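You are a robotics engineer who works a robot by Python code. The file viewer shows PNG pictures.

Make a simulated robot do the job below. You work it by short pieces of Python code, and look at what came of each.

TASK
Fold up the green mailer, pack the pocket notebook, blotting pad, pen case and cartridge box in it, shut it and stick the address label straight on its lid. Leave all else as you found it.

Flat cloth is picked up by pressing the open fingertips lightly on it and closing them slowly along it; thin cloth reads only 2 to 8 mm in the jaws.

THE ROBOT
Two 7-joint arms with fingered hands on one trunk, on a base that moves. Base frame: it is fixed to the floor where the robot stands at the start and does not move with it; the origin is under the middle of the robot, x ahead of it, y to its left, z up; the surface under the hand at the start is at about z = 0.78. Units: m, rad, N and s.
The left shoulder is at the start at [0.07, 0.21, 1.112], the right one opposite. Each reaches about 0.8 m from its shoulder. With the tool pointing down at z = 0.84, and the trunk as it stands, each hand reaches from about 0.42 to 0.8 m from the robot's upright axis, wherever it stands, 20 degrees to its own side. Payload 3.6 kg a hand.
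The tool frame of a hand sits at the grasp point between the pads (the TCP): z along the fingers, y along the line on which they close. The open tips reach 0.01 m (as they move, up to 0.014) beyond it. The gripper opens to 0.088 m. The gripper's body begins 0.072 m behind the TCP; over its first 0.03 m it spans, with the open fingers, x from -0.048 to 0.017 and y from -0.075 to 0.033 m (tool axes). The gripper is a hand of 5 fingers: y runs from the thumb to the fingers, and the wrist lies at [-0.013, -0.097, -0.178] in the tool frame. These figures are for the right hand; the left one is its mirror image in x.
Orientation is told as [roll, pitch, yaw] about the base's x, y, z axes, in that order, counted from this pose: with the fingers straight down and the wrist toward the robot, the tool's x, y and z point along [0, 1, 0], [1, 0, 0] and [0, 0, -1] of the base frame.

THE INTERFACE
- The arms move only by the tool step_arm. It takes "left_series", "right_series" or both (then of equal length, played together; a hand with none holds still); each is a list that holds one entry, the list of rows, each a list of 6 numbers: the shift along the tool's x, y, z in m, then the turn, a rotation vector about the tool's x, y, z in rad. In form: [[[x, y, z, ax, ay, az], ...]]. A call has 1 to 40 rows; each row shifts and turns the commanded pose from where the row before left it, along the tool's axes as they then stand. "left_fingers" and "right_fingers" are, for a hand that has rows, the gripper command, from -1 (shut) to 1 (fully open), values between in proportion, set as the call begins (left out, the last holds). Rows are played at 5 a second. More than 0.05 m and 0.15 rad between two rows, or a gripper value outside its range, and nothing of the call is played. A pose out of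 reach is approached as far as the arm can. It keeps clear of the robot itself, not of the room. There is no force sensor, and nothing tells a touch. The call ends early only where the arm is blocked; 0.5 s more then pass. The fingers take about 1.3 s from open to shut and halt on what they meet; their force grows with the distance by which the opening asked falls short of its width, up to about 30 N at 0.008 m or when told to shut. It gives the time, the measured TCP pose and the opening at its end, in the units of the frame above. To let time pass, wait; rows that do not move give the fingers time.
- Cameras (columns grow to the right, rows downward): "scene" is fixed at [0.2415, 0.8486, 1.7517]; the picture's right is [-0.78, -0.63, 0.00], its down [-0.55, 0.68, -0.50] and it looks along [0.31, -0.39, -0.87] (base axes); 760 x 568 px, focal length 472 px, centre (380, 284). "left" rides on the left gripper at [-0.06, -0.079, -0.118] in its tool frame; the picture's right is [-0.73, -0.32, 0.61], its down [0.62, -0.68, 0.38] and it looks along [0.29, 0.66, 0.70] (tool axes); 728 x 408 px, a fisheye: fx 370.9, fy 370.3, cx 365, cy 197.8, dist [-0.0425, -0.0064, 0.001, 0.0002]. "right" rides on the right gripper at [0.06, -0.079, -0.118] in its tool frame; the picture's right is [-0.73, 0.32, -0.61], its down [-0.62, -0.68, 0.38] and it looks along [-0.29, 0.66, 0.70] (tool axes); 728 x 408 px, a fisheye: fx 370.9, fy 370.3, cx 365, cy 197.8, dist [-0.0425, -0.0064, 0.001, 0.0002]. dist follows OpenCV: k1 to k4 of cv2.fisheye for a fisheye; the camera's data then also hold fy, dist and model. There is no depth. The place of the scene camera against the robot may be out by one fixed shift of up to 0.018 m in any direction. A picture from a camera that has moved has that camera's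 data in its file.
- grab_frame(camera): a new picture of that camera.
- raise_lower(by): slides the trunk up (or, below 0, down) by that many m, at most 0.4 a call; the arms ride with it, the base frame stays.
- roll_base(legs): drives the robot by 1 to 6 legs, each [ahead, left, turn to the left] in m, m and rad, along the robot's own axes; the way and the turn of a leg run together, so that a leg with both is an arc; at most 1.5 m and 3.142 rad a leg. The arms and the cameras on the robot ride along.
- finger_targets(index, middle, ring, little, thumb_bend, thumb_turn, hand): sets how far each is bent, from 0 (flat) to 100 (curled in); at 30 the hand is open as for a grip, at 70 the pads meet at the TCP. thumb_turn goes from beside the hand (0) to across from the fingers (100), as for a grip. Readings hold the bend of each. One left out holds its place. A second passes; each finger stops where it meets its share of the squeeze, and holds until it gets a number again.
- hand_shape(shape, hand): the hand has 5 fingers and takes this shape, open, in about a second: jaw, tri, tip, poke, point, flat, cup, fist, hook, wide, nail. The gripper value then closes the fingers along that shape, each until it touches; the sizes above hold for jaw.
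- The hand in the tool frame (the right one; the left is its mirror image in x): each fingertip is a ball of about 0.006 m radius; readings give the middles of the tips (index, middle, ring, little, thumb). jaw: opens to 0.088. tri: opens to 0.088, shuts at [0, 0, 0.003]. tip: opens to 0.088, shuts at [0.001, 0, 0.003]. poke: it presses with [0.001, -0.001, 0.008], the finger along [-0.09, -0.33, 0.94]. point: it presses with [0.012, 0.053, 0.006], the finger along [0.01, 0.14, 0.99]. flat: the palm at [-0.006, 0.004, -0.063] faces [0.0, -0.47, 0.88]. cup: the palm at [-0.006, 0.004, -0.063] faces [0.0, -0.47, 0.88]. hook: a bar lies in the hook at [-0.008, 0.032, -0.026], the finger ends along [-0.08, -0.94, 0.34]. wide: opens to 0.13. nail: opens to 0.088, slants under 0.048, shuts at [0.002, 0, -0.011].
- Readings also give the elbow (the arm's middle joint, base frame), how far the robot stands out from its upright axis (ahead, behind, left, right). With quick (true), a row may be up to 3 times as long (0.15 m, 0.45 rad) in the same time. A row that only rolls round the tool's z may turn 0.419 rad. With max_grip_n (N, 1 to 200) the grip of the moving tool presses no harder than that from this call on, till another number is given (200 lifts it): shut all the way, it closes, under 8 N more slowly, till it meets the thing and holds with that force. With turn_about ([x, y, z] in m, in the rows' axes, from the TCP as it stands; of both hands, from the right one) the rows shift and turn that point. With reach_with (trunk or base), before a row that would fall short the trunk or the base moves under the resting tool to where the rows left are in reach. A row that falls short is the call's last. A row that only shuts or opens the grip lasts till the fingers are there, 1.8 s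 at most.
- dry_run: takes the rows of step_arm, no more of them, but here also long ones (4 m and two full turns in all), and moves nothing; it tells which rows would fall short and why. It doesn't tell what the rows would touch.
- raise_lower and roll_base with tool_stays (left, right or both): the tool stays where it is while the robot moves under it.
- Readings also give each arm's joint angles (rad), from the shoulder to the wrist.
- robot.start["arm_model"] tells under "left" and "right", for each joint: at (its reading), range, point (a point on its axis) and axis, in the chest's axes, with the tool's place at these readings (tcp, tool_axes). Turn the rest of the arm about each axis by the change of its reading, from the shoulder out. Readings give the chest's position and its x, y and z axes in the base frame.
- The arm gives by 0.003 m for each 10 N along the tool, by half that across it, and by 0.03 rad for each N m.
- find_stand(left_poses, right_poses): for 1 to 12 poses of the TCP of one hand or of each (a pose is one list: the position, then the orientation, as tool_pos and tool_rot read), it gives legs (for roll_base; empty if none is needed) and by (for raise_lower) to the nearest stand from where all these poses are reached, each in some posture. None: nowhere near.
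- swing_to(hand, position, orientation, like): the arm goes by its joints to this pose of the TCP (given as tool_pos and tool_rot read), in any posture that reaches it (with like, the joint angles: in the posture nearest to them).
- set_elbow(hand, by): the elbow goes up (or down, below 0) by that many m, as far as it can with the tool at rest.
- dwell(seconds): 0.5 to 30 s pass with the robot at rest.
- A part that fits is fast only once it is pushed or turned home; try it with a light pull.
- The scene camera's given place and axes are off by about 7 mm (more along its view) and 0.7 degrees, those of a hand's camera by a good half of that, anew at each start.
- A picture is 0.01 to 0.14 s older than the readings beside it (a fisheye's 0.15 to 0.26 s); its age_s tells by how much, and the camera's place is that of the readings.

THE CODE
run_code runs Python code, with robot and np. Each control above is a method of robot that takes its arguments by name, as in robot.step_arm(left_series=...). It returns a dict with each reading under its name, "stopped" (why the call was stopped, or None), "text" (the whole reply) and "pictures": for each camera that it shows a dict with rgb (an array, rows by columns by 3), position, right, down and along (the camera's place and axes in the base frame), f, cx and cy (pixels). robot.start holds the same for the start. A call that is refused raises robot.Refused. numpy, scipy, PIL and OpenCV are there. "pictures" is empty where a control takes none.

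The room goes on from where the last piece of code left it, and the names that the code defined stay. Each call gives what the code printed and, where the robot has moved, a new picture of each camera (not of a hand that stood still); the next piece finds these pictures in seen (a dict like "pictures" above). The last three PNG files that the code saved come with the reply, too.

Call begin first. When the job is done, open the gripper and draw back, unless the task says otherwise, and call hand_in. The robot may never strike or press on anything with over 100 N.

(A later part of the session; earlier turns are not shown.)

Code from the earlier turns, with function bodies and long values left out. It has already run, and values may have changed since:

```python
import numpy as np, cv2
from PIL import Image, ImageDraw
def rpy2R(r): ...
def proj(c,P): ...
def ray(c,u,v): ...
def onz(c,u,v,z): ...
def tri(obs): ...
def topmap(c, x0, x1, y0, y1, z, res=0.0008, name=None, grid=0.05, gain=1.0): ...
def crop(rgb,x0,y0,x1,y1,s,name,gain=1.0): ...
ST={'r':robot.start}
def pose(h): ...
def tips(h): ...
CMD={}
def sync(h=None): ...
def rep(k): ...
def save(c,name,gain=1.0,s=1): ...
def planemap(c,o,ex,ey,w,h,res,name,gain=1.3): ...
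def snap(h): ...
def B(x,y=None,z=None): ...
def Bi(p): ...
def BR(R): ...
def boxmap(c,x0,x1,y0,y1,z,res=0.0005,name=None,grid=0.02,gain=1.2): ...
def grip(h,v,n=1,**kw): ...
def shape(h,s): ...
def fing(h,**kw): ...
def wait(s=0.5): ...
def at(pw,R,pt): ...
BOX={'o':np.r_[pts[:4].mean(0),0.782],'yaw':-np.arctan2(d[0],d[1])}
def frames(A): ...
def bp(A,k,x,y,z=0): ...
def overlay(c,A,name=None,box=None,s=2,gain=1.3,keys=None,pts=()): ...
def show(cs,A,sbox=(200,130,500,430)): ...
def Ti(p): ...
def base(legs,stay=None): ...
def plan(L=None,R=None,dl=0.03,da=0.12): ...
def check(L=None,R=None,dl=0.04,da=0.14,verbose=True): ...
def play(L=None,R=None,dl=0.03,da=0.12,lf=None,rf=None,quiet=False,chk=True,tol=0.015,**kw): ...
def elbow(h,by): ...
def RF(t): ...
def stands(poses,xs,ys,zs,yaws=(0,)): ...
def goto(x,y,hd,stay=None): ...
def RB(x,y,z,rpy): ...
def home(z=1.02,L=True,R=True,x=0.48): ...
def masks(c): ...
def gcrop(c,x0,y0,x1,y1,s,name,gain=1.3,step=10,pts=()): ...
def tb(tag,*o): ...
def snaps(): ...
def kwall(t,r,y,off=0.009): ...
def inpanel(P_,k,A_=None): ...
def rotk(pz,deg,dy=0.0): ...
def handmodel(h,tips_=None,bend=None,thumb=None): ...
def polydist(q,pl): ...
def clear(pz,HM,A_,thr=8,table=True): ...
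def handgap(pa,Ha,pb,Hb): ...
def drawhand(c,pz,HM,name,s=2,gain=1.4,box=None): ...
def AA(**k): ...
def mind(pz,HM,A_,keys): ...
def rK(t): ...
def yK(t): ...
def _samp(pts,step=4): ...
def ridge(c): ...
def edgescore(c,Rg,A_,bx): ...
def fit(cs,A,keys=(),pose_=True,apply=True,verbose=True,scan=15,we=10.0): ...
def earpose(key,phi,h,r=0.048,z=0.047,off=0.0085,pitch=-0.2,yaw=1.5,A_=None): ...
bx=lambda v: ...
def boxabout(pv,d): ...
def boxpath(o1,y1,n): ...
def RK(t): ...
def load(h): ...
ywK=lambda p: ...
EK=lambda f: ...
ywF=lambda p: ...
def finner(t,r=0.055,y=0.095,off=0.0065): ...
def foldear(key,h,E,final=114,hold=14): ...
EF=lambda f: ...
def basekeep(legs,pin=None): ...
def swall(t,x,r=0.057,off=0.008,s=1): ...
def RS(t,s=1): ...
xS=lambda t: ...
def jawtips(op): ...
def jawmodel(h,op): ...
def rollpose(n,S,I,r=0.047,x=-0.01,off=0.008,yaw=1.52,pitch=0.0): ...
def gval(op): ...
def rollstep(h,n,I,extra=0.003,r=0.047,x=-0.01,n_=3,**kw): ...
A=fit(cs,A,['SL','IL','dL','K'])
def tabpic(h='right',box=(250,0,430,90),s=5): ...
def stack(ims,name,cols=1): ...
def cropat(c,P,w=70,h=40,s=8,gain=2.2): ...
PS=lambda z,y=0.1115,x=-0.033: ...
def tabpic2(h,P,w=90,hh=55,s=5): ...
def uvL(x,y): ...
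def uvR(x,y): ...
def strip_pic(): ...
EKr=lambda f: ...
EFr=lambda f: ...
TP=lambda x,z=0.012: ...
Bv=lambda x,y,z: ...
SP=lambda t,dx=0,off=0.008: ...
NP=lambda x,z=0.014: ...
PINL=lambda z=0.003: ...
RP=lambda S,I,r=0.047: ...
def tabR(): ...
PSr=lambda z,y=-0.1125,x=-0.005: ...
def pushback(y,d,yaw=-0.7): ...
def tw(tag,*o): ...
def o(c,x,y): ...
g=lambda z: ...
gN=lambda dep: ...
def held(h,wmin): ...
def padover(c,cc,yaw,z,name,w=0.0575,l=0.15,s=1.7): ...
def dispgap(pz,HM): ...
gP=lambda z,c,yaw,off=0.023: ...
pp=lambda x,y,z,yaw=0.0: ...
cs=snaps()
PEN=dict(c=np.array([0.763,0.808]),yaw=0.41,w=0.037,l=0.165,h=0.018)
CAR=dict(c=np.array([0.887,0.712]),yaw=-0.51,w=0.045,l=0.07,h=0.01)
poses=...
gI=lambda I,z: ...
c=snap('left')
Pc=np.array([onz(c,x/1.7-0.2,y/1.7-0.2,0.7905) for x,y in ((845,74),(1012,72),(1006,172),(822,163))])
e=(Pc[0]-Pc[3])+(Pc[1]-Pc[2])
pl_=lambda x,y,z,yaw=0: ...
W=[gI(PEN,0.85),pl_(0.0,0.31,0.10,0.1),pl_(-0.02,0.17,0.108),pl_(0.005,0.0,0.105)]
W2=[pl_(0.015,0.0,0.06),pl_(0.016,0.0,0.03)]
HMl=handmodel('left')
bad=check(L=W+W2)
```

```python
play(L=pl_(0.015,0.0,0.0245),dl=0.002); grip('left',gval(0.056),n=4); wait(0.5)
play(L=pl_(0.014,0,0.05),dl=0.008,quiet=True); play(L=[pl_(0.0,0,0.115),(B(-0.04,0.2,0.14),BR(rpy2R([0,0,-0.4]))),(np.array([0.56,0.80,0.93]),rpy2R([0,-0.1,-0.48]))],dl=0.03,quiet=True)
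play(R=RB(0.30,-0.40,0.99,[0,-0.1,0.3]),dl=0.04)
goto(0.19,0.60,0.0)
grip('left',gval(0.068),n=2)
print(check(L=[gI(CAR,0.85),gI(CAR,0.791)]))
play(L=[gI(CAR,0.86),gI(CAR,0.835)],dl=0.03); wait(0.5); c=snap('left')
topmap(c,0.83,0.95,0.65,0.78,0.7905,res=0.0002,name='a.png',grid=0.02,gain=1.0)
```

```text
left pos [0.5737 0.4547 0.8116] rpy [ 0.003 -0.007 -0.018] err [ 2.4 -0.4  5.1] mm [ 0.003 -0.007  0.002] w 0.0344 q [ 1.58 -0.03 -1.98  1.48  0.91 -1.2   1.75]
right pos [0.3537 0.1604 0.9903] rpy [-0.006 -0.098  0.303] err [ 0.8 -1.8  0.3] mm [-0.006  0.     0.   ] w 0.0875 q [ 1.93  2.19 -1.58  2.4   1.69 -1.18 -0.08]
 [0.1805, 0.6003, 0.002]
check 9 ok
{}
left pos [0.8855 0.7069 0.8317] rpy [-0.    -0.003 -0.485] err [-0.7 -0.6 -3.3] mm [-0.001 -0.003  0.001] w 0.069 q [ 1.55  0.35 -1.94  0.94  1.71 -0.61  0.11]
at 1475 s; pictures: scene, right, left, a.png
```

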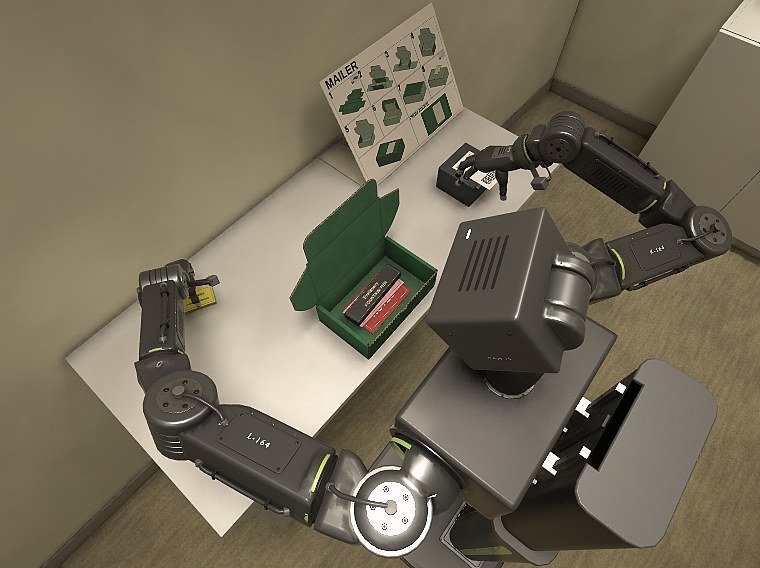

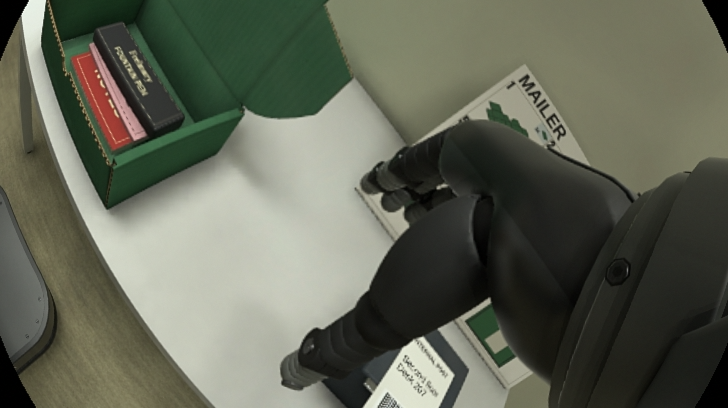

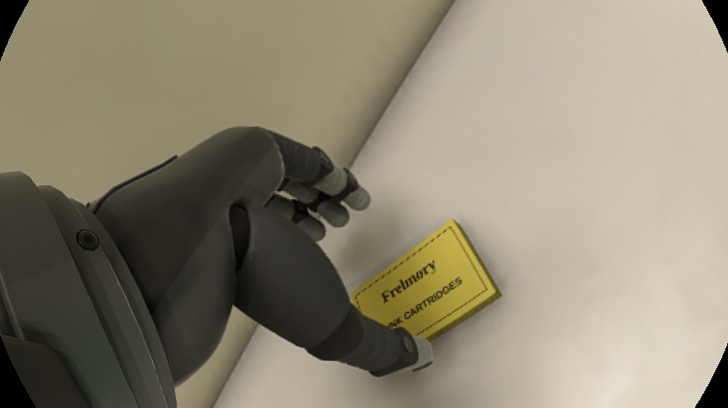

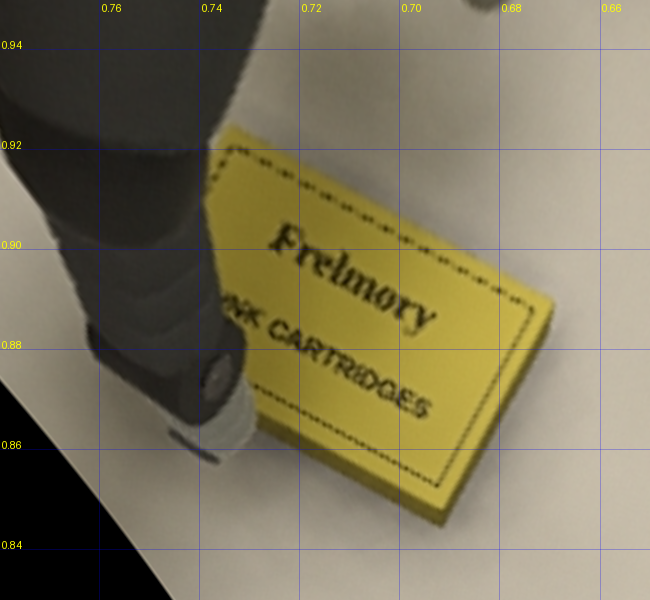

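```python
CAR.update(c=np.array([0.8865,0.7128]),yaw=-0.497)
sync('left'); play(L=gI(CAR,0.803),dl=0.012)
for z in (0.795,0.792,0.7905):
    play(L=gI(CAR,z),dl=0.002,quiet=True); print(z,load('left')[0],np.round(tips('left')[[0,1,4],2],4))
    if tips('left')[[0,1,4],2].min()<0.7872: break
grip('left',gval(0.03),n=6,max_grip_n=10); wait(0.5); held('left',0.04); c1=snap('left')
play(L=(CMD['left'][0]+[0,0,0.015],CMD['left'][1]),dl=0.005,quiet=True); held('left',0.04)
play(L=(CMD['left'][0]+[-0.12,0.03,0.0],CMD['left'][1]),dl=0.02,quiet=True); held('left',0.04); wait(0.5); c2=snap('left')
stack([Image.fromarray(np.asarray(c['rgb'])).crop((240,130,520,408)).resize((700,695),Image.LANCZOS) for c in (c1,c2)],'a.png',2)
```

```text
left pos [0.8852 0.7103 0.8074] rpy [ 0.001  0.    -0.506] err [0.6 1.  4.4] mm [ 0.001 -0.    -0.009] w 0.069 q [ 1.48  0.34 -1.91  0.88  1.72 -0.59  0.04]
0.795 [ 1.8 -0.6  2.4] [0.7929 0.7942 0.795 ]
0.792 [1.  0.2 4. ] [0.7915 0.7928 0.7936]
0.7905 [2.4 0.9 3.7] [0.7897 0.791  0.7918]
w 0.0421
w 0.0421
w 0.0416
at 1485 s; pictures: scene, left, a.png
```

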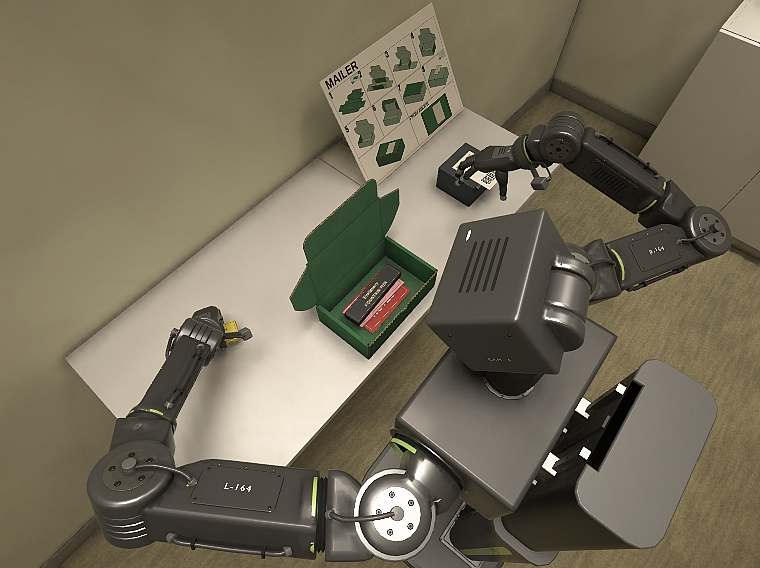

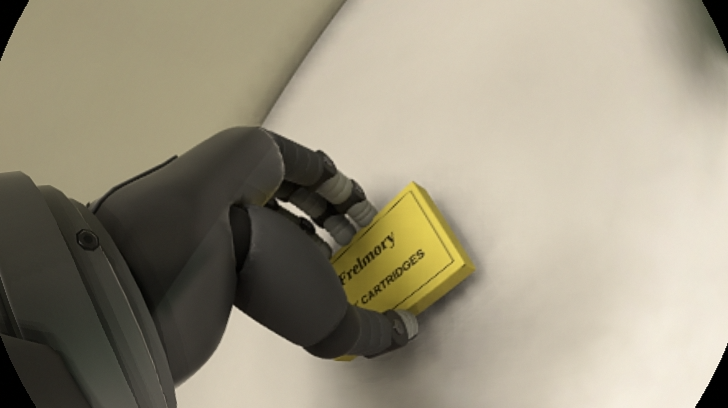

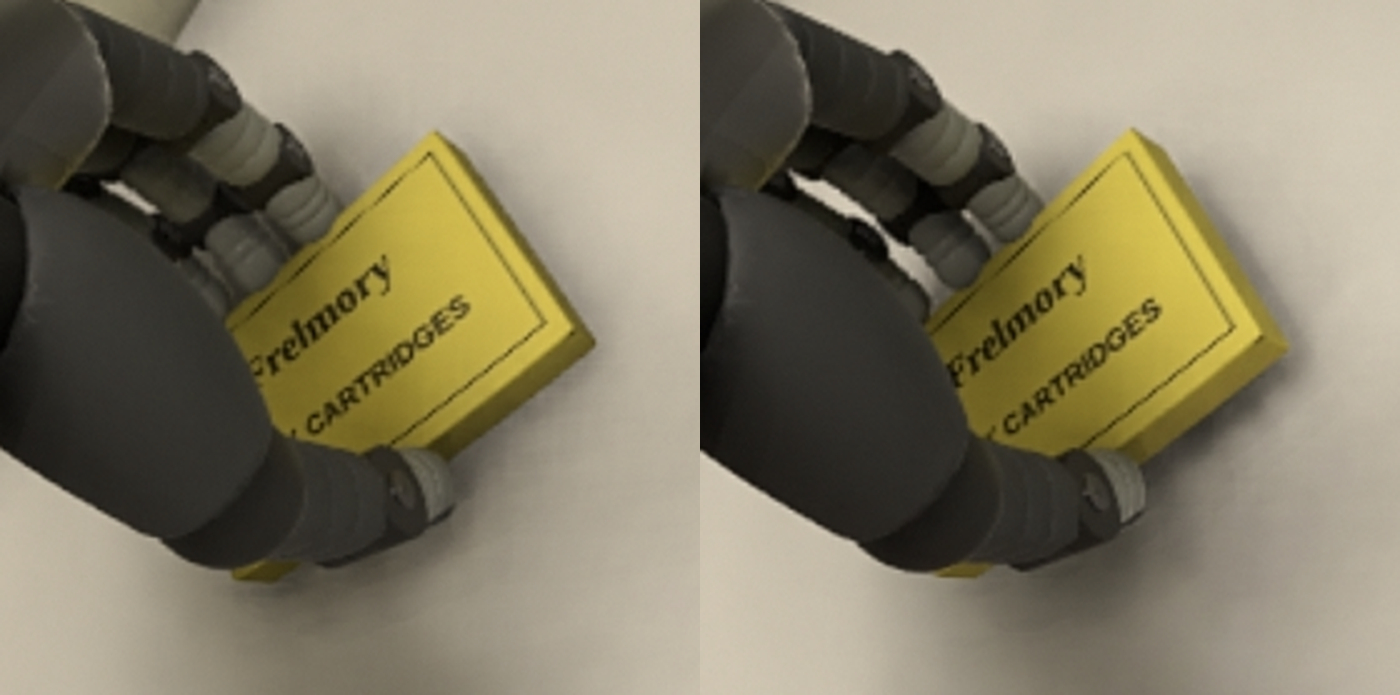

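```python
rep('left'); sync('left'); p,R_=CMD['left']
play(L=(np.r_[p[:2],0.7975],R_),dl=0.004); grip('left',gval(0.064),n=4); wait(0.5)
for z in (0.793,0.7912,0.790):
    play(L=(np.r_[p[:2],z],R_),dl=0.002,quiet=True); print(z,load('left')[0],np.round(tips('left')[[0,1,4],2],4))
    if load('left')[0][2]>1.0: break
grip('left',gval(0.03),n=6,max_grip_n=10); wait(0.5); held('left',0.04); print(np.round(tips('left')[[0,1,4],2],4)); zg=pose('left')[0][2]; c1=snap('left')
play(L=(CMD['left'][0]+[0,0,0.015],CMD['left'][1]),dl=0.005,quiet=True); held('left',0.04)
play(L=(CMD['left'][0]+[-0.1,0.0,0.0],CMD['left'][1]),dl=0.02,quiet=True); held('left',0.04); wait(0.5); c2=snap('left')
stack([Image.fromarray(np.asarray(c['rgb'])).crop((240,130,520,408)).resize((700,695),Image.LANCZOS) for c in (c1,c2)],'a.png',2); print(zg)
```

```text
left pos [0.7659 0.7396 0.8094] rpy [ 0.001  0.    -0.504] err [1.3 0.3 3.9] mm [ 0.001 -0.    -0.007] w 0.0416 q [ 1.7   0.68 -2.16  1.65  1.13 -0.51  0.79]
left pos [0.7667 0.7406 0.7974] rpy [-0.001  0.    -0.504] err [ 0.8  1.  -0.1] mm [-0.002  0.001  0.   ] w 0.0417 q [ 1.67  0.67 -2.17  1.62  1.09 -0.49  0.82]
0.793 [0.5 1.  0.3] [0.7901 0.7906 0.7915]
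0.7912 [ 2.   2.  -0.4] [0.7876 0.7881 0.789 ]
0.79 [0.  1.9 0.6] [0.7874 0.7879 0.7888]
w 0.0414
[0.7859 0.7871 0.7884]
w 0.0414
w 0.0414
0.7902
at 1496 s; pictures: scene, left, a.png
```

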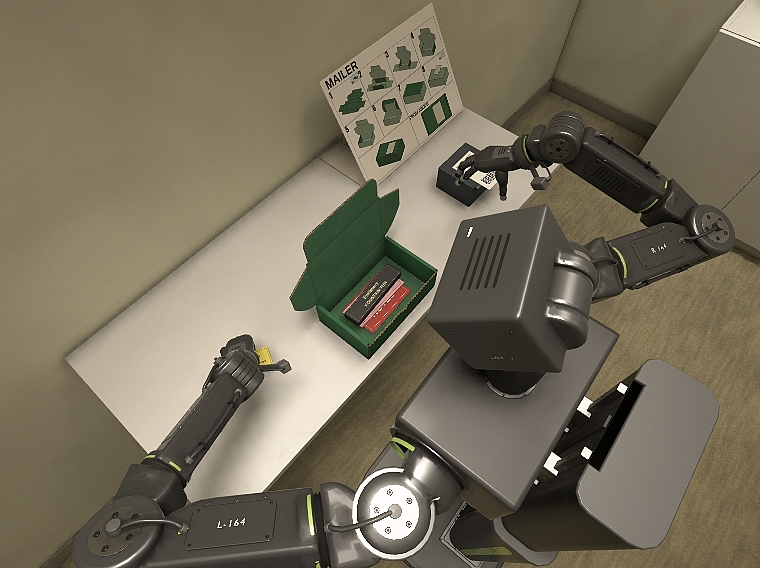

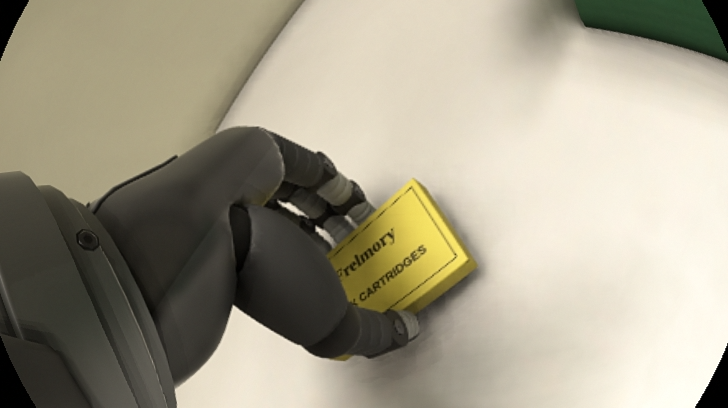

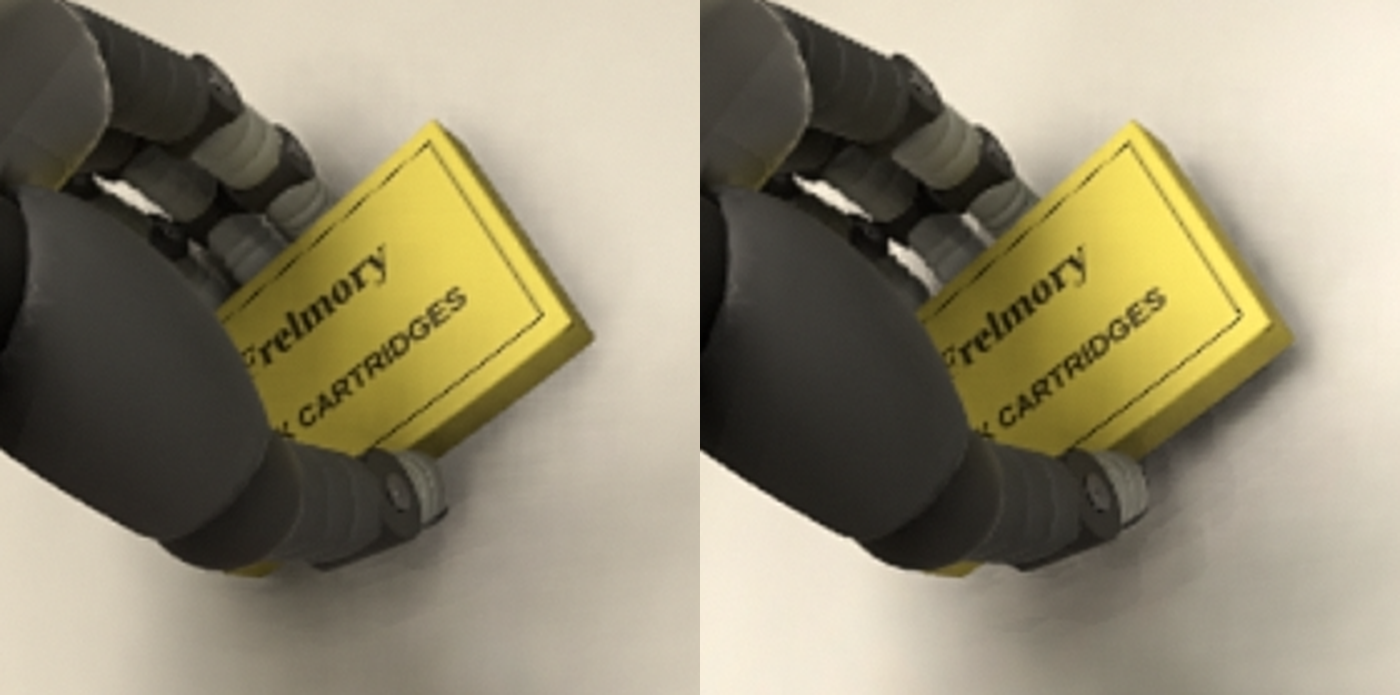

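```python
import inspect
print(pose('left'), pose('right'))
print(BOX, A)
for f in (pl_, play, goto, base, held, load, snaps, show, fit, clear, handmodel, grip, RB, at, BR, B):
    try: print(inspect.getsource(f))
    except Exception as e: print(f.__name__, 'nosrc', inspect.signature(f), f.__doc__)
cs=snaps()
```

```text
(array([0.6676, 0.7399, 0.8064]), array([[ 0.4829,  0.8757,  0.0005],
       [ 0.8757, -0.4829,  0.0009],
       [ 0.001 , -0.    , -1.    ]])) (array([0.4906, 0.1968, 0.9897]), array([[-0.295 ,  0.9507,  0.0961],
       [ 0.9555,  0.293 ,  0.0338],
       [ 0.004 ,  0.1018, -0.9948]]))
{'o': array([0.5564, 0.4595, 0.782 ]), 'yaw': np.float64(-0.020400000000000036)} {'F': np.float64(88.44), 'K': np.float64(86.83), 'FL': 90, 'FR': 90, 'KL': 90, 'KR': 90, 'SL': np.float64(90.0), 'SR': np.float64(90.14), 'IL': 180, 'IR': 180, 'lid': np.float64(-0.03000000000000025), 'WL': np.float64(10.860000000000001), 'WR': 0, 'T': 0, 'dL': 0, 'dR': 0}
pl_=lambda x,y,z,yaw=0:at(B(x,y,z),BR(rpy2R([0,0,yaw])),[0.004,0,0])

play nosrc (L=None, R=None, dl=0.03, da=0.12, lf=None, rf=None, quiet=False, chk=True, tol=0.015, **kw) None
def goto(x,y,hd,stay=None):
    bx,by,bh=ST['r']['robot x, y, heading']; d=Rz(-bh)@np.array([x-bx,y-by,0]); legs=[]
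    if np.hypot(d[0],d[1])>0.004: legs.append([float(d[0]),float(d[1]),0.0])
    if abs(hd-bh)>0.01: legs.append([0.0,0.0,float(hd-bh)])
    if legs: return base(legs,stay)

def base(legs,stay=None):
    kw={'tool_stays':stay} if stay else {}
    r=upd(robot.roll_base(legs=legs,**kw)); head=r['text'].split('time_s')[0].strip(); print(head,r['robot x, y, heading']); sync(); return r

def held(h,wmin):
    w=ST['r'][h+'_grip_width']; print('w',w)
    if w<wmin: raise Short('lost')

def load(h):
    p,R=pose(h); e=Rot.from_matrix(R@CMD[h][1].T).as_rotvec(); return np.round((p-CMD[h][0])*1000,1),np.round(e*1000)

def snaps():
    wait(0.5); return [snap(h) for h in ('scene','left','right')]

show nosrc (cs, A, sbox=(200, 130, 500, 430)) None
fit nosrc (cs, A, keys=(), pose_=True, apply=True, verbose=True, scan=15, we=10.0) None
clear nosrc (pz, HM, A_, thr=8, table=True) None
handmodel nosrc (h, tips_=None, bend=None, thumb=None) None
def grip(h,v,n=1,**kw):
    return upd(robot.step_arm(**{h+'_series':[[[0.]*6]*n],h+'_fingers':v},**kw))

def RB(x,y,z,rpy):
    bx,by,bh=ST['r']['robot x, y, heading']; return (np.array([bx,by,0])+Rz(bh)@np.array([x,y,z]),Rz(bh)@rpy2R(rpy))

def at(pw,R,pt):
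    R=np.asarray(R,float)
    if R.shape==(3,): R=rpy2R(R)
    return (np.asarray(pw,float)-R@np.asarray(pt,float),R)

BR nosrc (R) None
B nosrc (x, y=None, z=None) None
at 1497 s; pictures: scene
```

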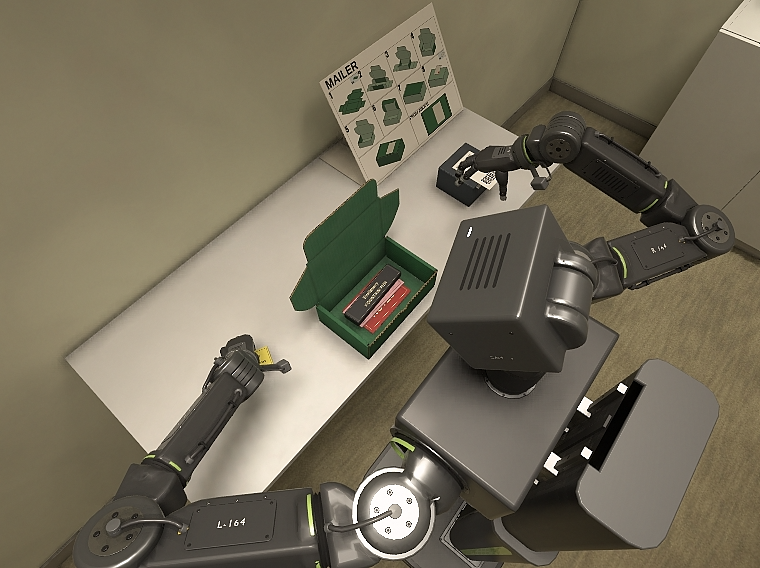

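```python
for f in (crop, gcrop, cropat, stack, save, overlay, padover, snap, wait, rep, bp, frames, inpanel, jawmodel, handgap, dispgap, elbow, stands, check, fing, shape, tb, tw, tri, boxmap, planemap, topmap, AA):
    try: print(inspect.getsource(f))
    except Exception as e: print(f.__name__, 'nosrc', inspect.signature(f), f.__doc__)
show(cs,A)
print(ST['r'].keys())
```

```text
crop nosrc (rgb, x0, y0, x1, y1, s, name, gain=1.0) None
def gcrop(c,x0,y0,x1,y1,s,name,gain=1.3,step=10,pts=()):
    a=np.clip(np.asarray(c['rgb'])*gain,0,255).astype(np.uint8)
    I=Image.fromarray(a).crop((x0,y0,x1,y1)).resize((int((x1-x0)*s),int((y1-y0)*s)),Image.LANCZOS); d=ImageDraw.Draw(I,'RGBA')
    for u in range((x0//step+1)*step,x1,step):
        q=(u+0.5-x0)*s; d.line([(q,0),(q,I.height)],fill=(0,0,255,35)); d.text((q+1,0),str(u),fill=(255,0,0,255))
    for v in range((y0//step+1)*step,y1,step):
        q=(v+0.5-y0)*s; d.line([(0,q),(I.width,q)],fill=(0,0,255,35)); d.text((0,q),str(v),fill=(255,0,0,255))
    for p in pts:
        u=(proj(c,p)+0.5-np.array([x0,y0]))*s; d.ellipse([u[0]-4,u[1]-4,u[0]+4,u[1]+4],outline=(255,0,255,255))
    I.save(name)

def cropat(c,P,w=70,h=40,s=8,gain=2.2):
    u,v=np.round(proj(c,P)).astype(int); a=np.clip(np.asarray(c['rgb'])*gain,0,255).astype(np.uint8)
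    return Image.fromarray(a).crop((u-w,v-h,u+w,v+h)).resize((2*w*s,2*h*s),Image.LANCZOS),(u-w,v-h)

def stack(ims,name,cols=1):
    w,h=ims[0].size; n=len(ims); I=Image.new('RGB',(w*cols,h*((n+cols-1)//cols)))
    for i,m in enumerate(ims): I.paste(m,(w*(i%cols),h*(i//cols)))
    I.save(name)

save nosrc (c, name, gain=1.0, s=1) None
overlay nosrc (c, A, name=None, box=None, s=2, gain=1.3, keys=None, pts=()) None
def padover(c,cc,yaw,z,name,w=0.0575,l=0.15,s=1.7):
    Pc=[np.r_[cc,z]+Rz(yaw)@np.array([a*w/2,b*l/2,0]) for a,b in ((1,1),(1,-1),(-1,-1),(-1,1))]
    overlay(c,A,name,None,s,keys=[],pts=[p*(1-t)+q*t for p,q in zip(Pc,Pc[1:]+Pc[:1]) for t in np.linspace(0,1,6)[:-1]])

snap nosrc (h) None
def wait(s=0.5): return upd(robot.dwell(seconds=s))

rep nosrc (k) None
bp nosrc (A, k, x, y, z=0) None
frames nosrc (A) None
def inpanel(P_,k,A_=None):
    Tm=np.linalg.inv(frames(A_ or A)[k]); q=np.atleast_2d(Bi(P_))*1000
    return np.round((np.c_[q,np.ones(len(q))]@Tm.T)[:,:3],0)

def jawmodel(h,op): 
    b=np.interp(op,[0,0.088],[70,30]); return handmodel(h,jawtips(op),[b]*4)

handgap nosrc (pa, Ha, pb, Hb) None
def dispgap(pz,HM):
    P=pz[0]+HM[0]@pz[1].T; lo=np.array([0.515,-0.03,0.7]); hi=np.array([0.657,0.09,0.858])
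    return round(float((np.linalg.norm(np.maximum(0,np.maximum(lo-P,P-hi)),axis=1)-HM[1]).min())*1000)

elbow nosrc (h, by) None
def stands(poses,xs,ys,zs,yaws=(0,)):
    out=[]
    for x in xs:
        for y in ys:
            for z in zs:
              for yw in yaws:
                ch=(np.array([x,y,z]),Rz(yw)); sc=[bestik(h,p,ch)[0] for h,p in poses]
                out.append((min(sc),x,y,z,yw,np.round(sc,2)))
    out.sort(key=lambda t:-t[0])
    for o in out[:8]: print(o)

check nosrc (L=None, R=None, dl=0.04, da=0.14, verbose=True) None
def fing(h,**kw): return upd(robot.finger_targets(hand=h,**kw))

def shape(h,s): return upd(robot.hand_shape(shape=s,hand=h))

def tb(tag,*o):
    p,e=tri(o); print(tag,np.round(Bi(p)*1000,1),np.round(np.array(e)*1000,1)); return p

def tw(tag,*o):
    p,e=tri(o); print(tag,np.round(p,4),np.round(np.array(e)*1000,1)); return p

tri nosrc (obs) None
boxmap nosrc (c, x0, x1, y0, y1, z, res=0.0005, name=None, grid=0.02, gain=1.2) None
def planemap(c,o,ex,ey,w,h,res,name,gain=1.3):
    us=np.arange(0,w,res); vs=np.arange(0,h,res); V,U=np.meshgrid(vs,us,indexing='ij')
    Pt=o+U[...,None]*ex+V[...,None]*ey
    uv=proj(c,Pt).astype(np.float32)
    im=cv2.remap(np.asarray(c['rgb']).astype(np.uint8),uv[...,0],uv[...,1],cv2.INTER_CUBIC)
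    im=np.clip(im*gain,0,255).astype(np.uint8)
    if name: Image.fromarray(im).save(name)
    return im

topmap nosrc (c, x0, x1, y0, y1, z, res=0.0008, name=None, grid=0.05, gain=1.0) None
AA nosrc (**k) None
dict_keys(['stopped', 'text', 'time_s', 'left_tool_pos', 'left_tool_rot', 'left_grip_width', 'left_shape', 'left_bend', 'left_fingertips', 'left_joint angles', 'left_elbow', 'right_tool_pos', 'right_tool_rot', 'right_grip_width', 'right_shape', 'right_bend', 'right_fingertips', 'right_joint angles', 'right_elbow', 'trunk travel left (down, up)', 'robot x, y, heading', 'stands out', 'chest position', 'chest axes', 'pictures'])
at 1497 s; pictures: a.png, b.png, c.png
```

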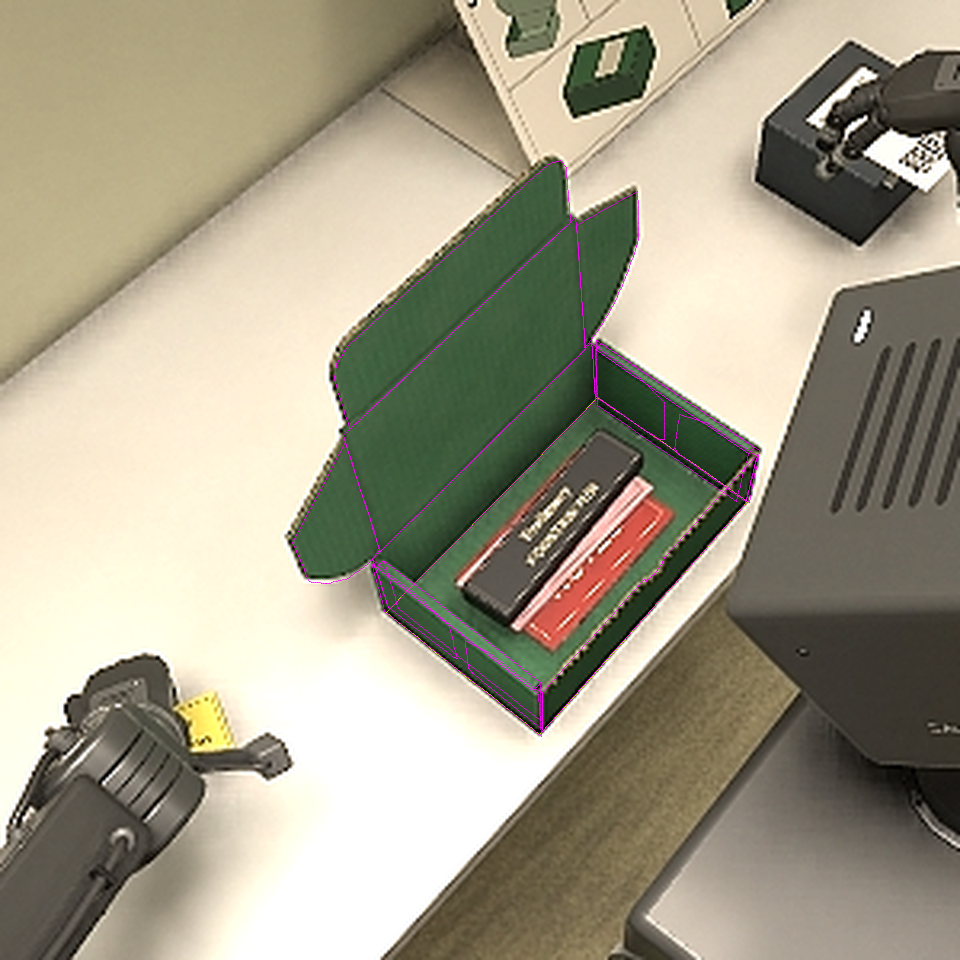

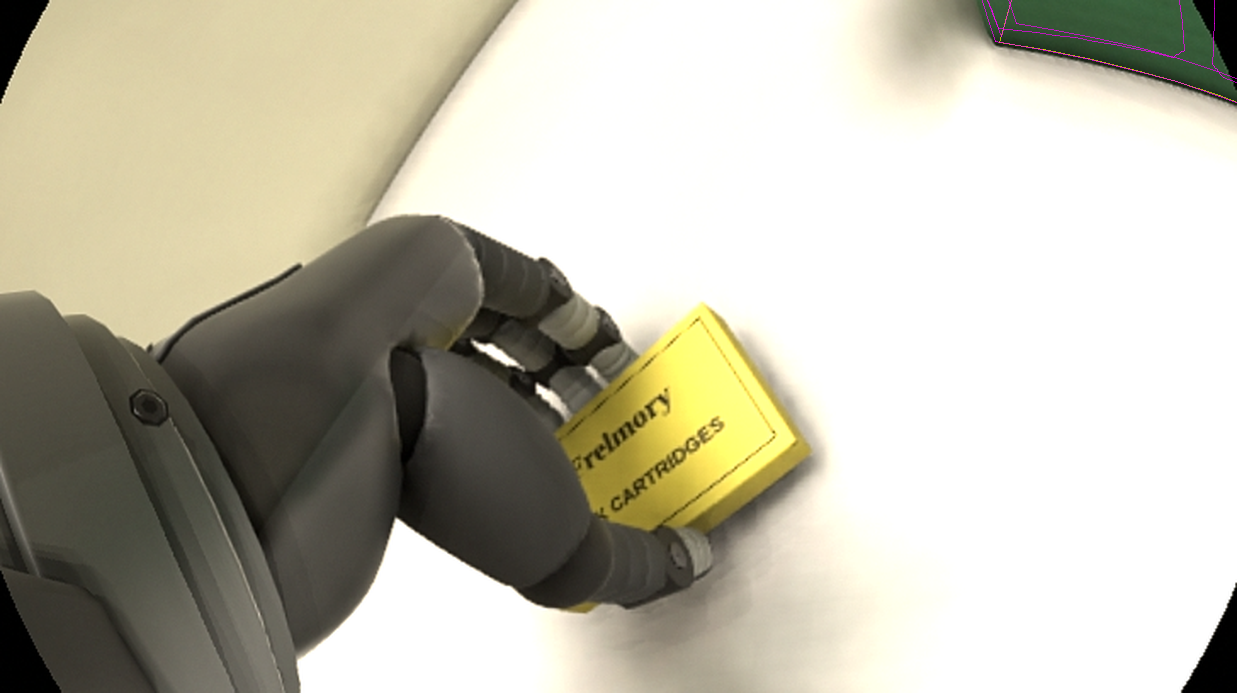

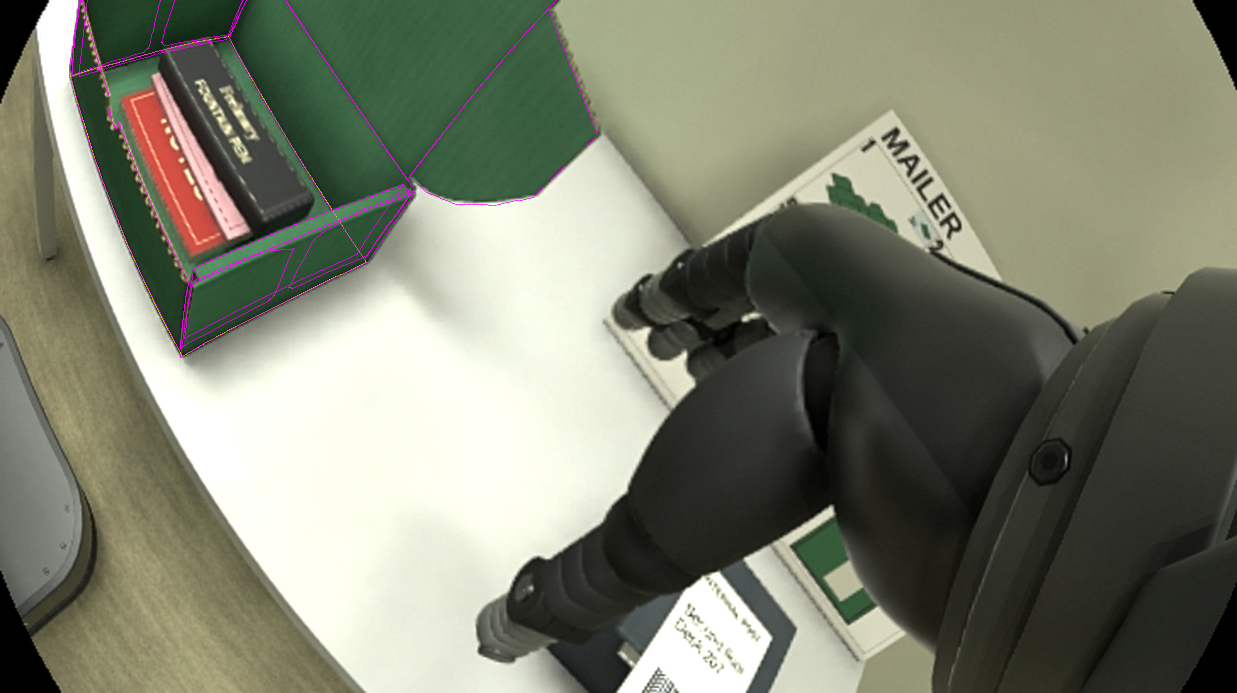

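```python
p,R=CMD['left']
play(L=[(p+np.array([0,0,0.03]),R)],dl=0.008); held('left',0.035)
play(L=[(np.array([0.66,0.74,0.90]),R)],dl=0.015); held('left',0.035)
goto(0.05,0.56,0); held('left',0.035)
print(pose('left'))
HM=jawmodel('left',0.064)
for z in (0.11,0.08,0.05,0.04): print(z,clear(pl_(0.016,0,z),HM,A,thr=12))
print(check(L=[pl_(-0.01,0.2,0.115),pl_(-0.01,0.05,0.115),pl_(0.014,0,0.1),pl_(0.014,0,0.045)]))
```

```text
left pos [0.6661 0.7394 0.8343] rpy [ 0.001  0.    -0.506] err [ 0.2 -0.2 -0.7] mm [ 0.    -0.    -0.002] w 0.041 q [ 1.71  0.91 -2.1   2.1   0.82 -0.74  1.06]
w 0.041
left pos [0.6607 0.7396 0.9004] rpy [ 0.001 -0.001 -0.506] err [ 0.7 -0.4  0.4] mm [-0.    -0.001 -0.002] w 0.041 q [ 1.89  0.96 -2.08  2.18  1.04 -0.81  0.96]
w 0.041
 [0.057, 0.556, 0.003]
w 0.041
(array([0.5353, 0.7003, 0.8977]), array([[ 0.4829,  0.8757, -0.0022],
       [ 0.8757, -0.4829,  0.0001],
       [-0.001 , -0.002 , -1.    ]]))
0.11 []
0.08 []
0.05 ['K:middleP 12', 'lid:middleP 11']
0.04 ['K:middleP 11', 'lid:middleP 12']
check 12 ok
{}
at 1501 s; pictures: scene, right, left
```

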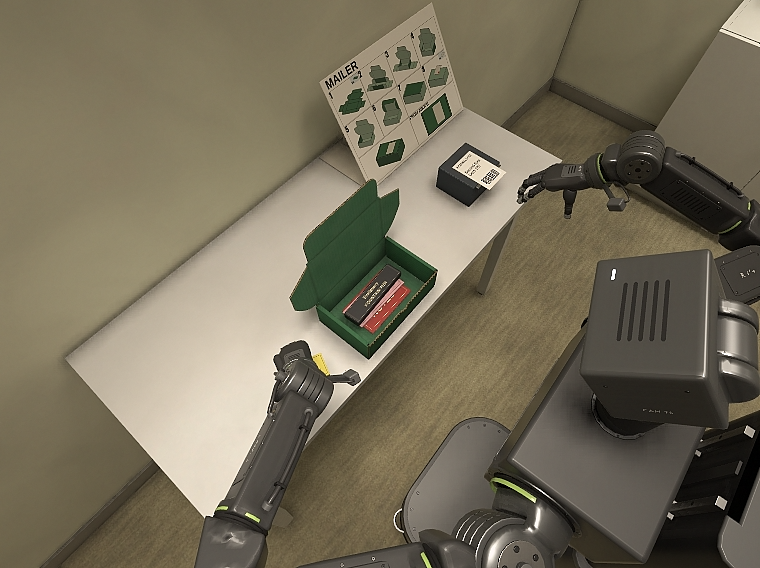

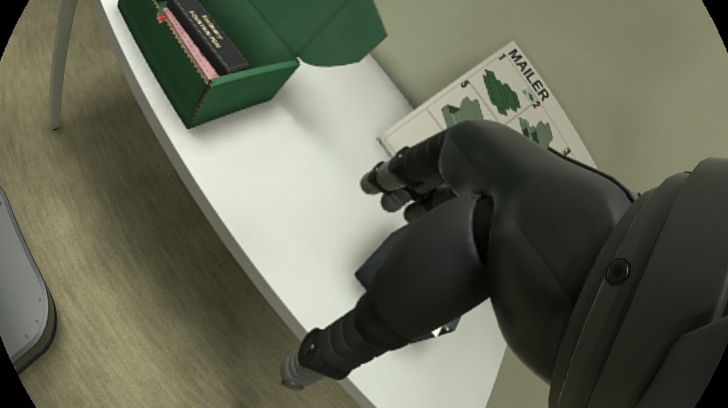

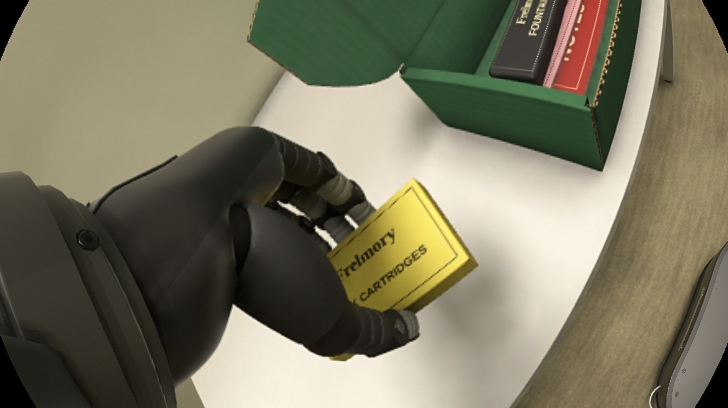

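```python
HM=jawmodel('left',0.041)
for y in (0.2,0.17,0.14,0.1): print(y,clear(pl_(-0.01,y,0.115),HM,A,thr=20))
play(L=[pl_(-0.015,0.22,0.115),pl_(-0.01,0.05,0.115),pl_(0.012,0,0.1),pl_(0.014,0,0.075)],dl=0.015,da=0.08); held('left',0.035)
cs=snaps(); show(cs,A)
```

```text
0.2 []
0.17 []
0.14 []
0.1 []
left pos [0.5673 0.453  0.8578] rpy [ 0.     0.002 -0.022] err [-3.  -2.2  0.8] mm [ 0.     0.002 -0.002] w 0.0416 q [ 1.75 -0.03 -2.02  1.59  1.06 -1.18  1.81]
w 0.0416
at 1507 s; pictures: scene, left, a.png, b.png, c.png
```

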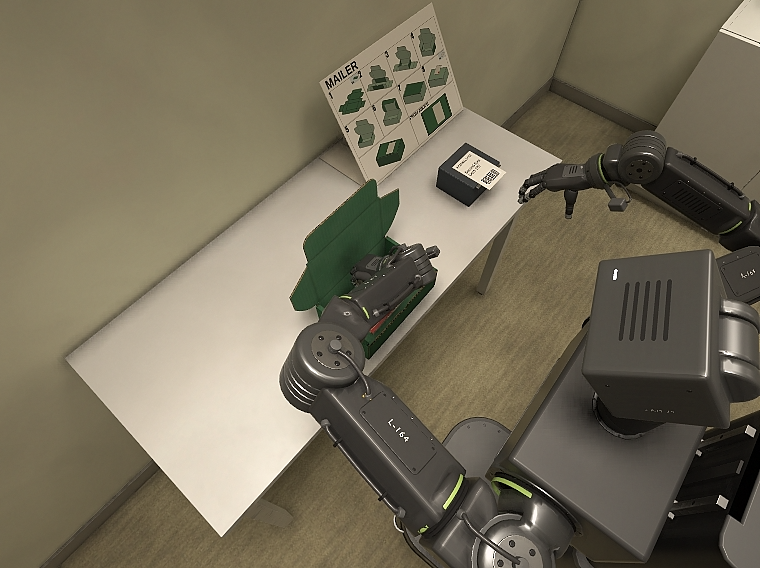

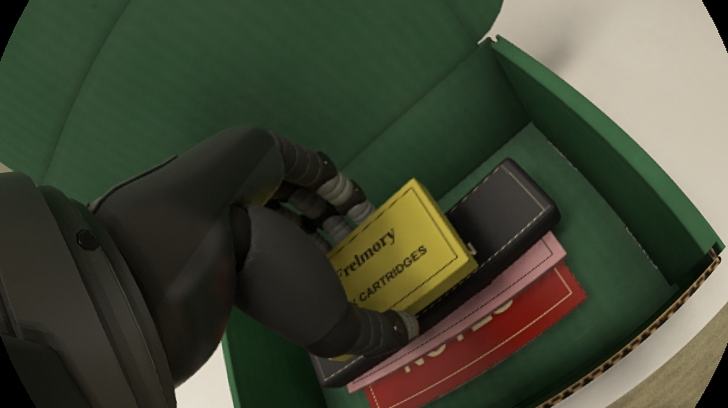

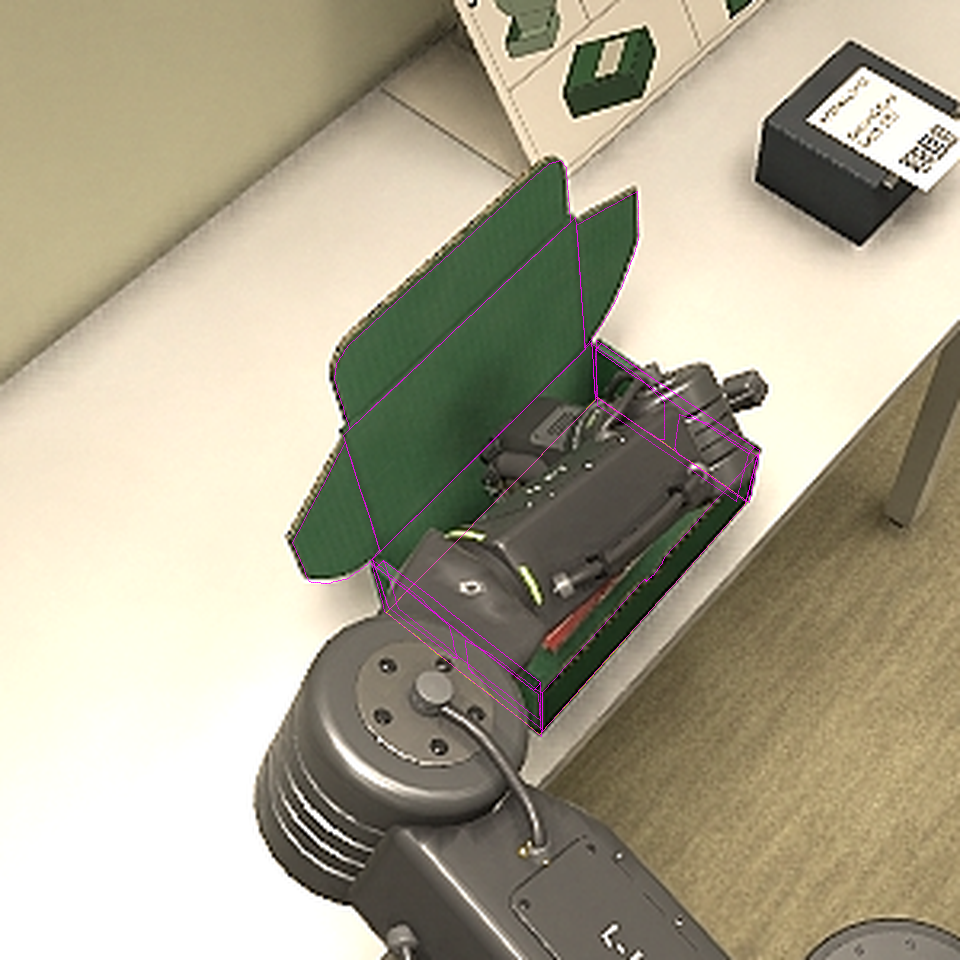

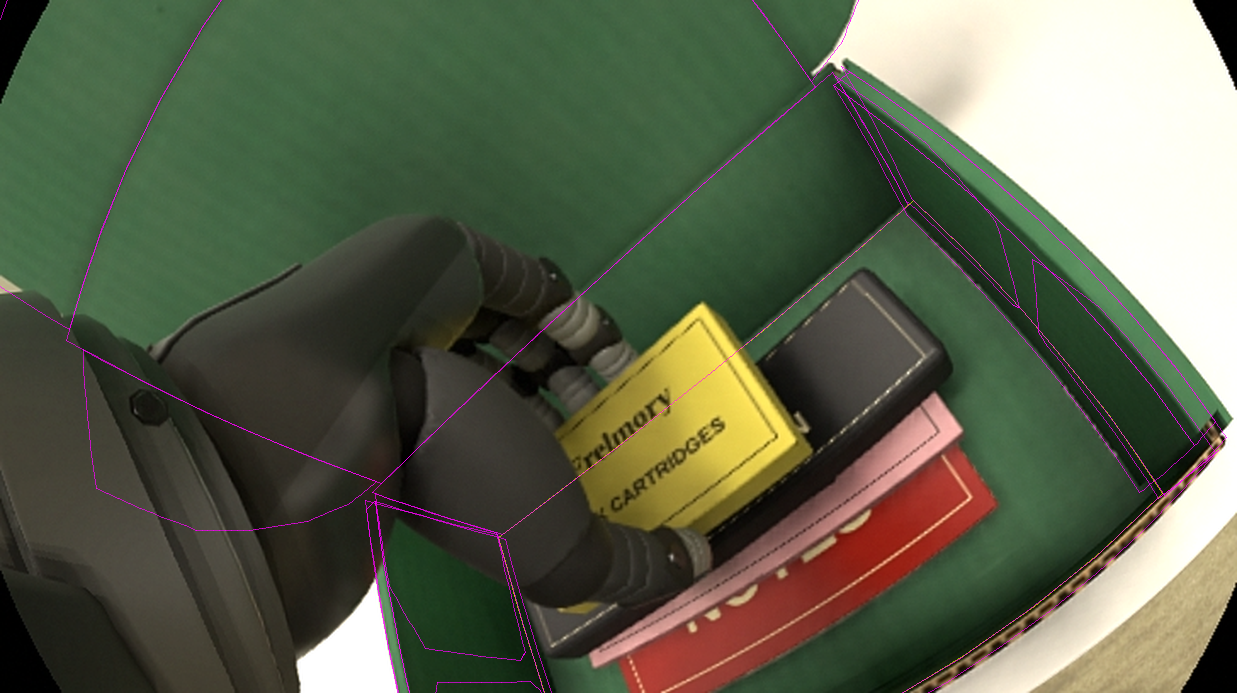

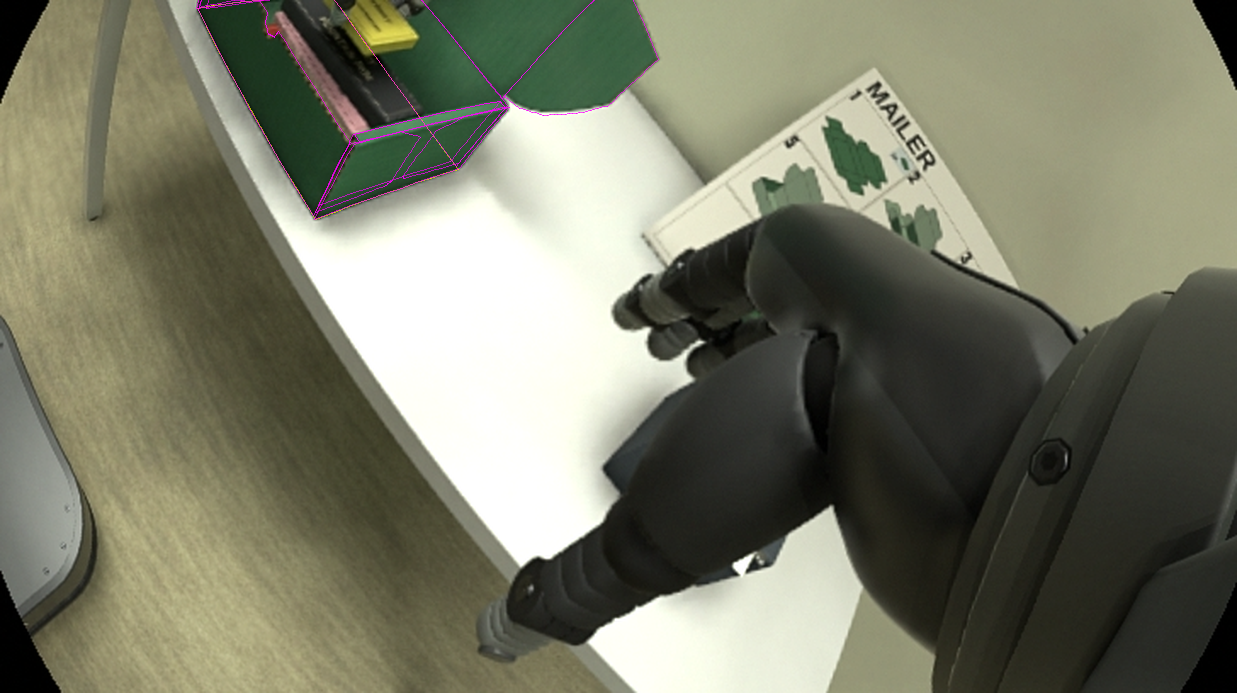

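```python
c=cs[1]
for z in (0.028,0.031,0.034):
    print(z,[np.round(Bi(onz(c,np.array(uv)/1.7,0.782+z))*1000,1) for uv in ((862,281),(925,355))])
print('cart',[np.round(Bi(onz(c,np.array(uv)/1.7,pose('left')[0][2]+0.0003))*1000,1) for uv in ((703,303),(787,434))])
play(L=[pl_(0.017,0,0.05)],dl=0.008,quiet=True); print(load('left'))
for z in (0.046,0.044,0.042,0.040):
    play(L=[pl_(0.017,0,z)],dl=0.004,quiet=True); l=load('left'); print(z,l,np.round(Bi(pose('left')[0])*1000,1),ST['r']['left_grip_width'])
cs=snaps(); save(cs[1],'a.png',1.3,1.7); crop(cs[2]['rgb'],100,0,320,130,5,'b.png',1.5)
```

```text
Traceback (most recent call last):
  File "code172", line 3, in <module>
    print(z,[np.round(Bi(onz(c,np.array(uv)/1.7,0.782+z))*1000,1) for uv in ((862,281),(925,355))])
                         ~~~^^^^^^^^^^^^^^^^^^^^^^^^^^^^
TypeError: onz() missing 1 required positional argument: 'z'
at 1507 s; pictures: none, as the robot has not moved
```

```python
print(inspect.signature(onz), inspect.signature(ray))
for z in (0.028,0.031,0.034):
    print(z,[np.round(Bi(onz(c,*(np.array(uv)/1.7),0.782+z))*1000,1) for uv in ((862,281),(925,355))])
print('cart',[np.round(Bi(onz(c,*(np.array(uv)/1.7),pose('left')[0][2]+0.0003))*1000,1) for uv in ((703,303),(787,434))])
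play(L=[pl_(0.017,0,0.05)],dl=0.008,quiet=True); print(load('left'))
for z in (0.046,0.044,0.042):
    play(L=[pl_(0.017,0,z)],dl=0.004,quiet=True); l=load('left'); print(z,l,np.round(Bi(pose('left')[0])*1000,1),ST['r']['left_grip_width'])
cs=snaps(); save(cs[1],'a.png',1.3,1.7); crop(cs[2]['rgb'],100,0,320,130,5,'b.png',1.5)
```

```text
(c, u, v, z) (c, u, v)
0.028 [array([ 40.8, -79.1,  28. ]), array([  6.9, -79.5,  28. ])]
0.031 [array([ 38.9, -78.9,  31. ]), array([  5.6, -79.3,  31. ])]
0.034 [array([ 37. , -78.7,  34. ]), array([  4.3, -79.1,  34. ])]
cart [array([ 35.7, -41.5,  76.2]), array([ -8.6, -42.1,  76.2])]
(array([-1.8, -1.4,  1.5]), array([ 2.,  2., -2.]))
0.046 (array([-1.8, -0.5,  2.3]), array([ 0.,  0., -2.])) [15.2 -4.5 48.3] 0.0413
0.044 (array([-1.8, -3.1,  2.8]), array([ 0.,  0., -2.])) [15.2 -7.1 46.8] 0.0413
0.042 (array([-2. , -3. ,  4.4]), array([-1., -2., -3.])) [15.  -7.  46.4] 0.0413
at 1510 s; pictures: scene, left, a.png, b.png
```

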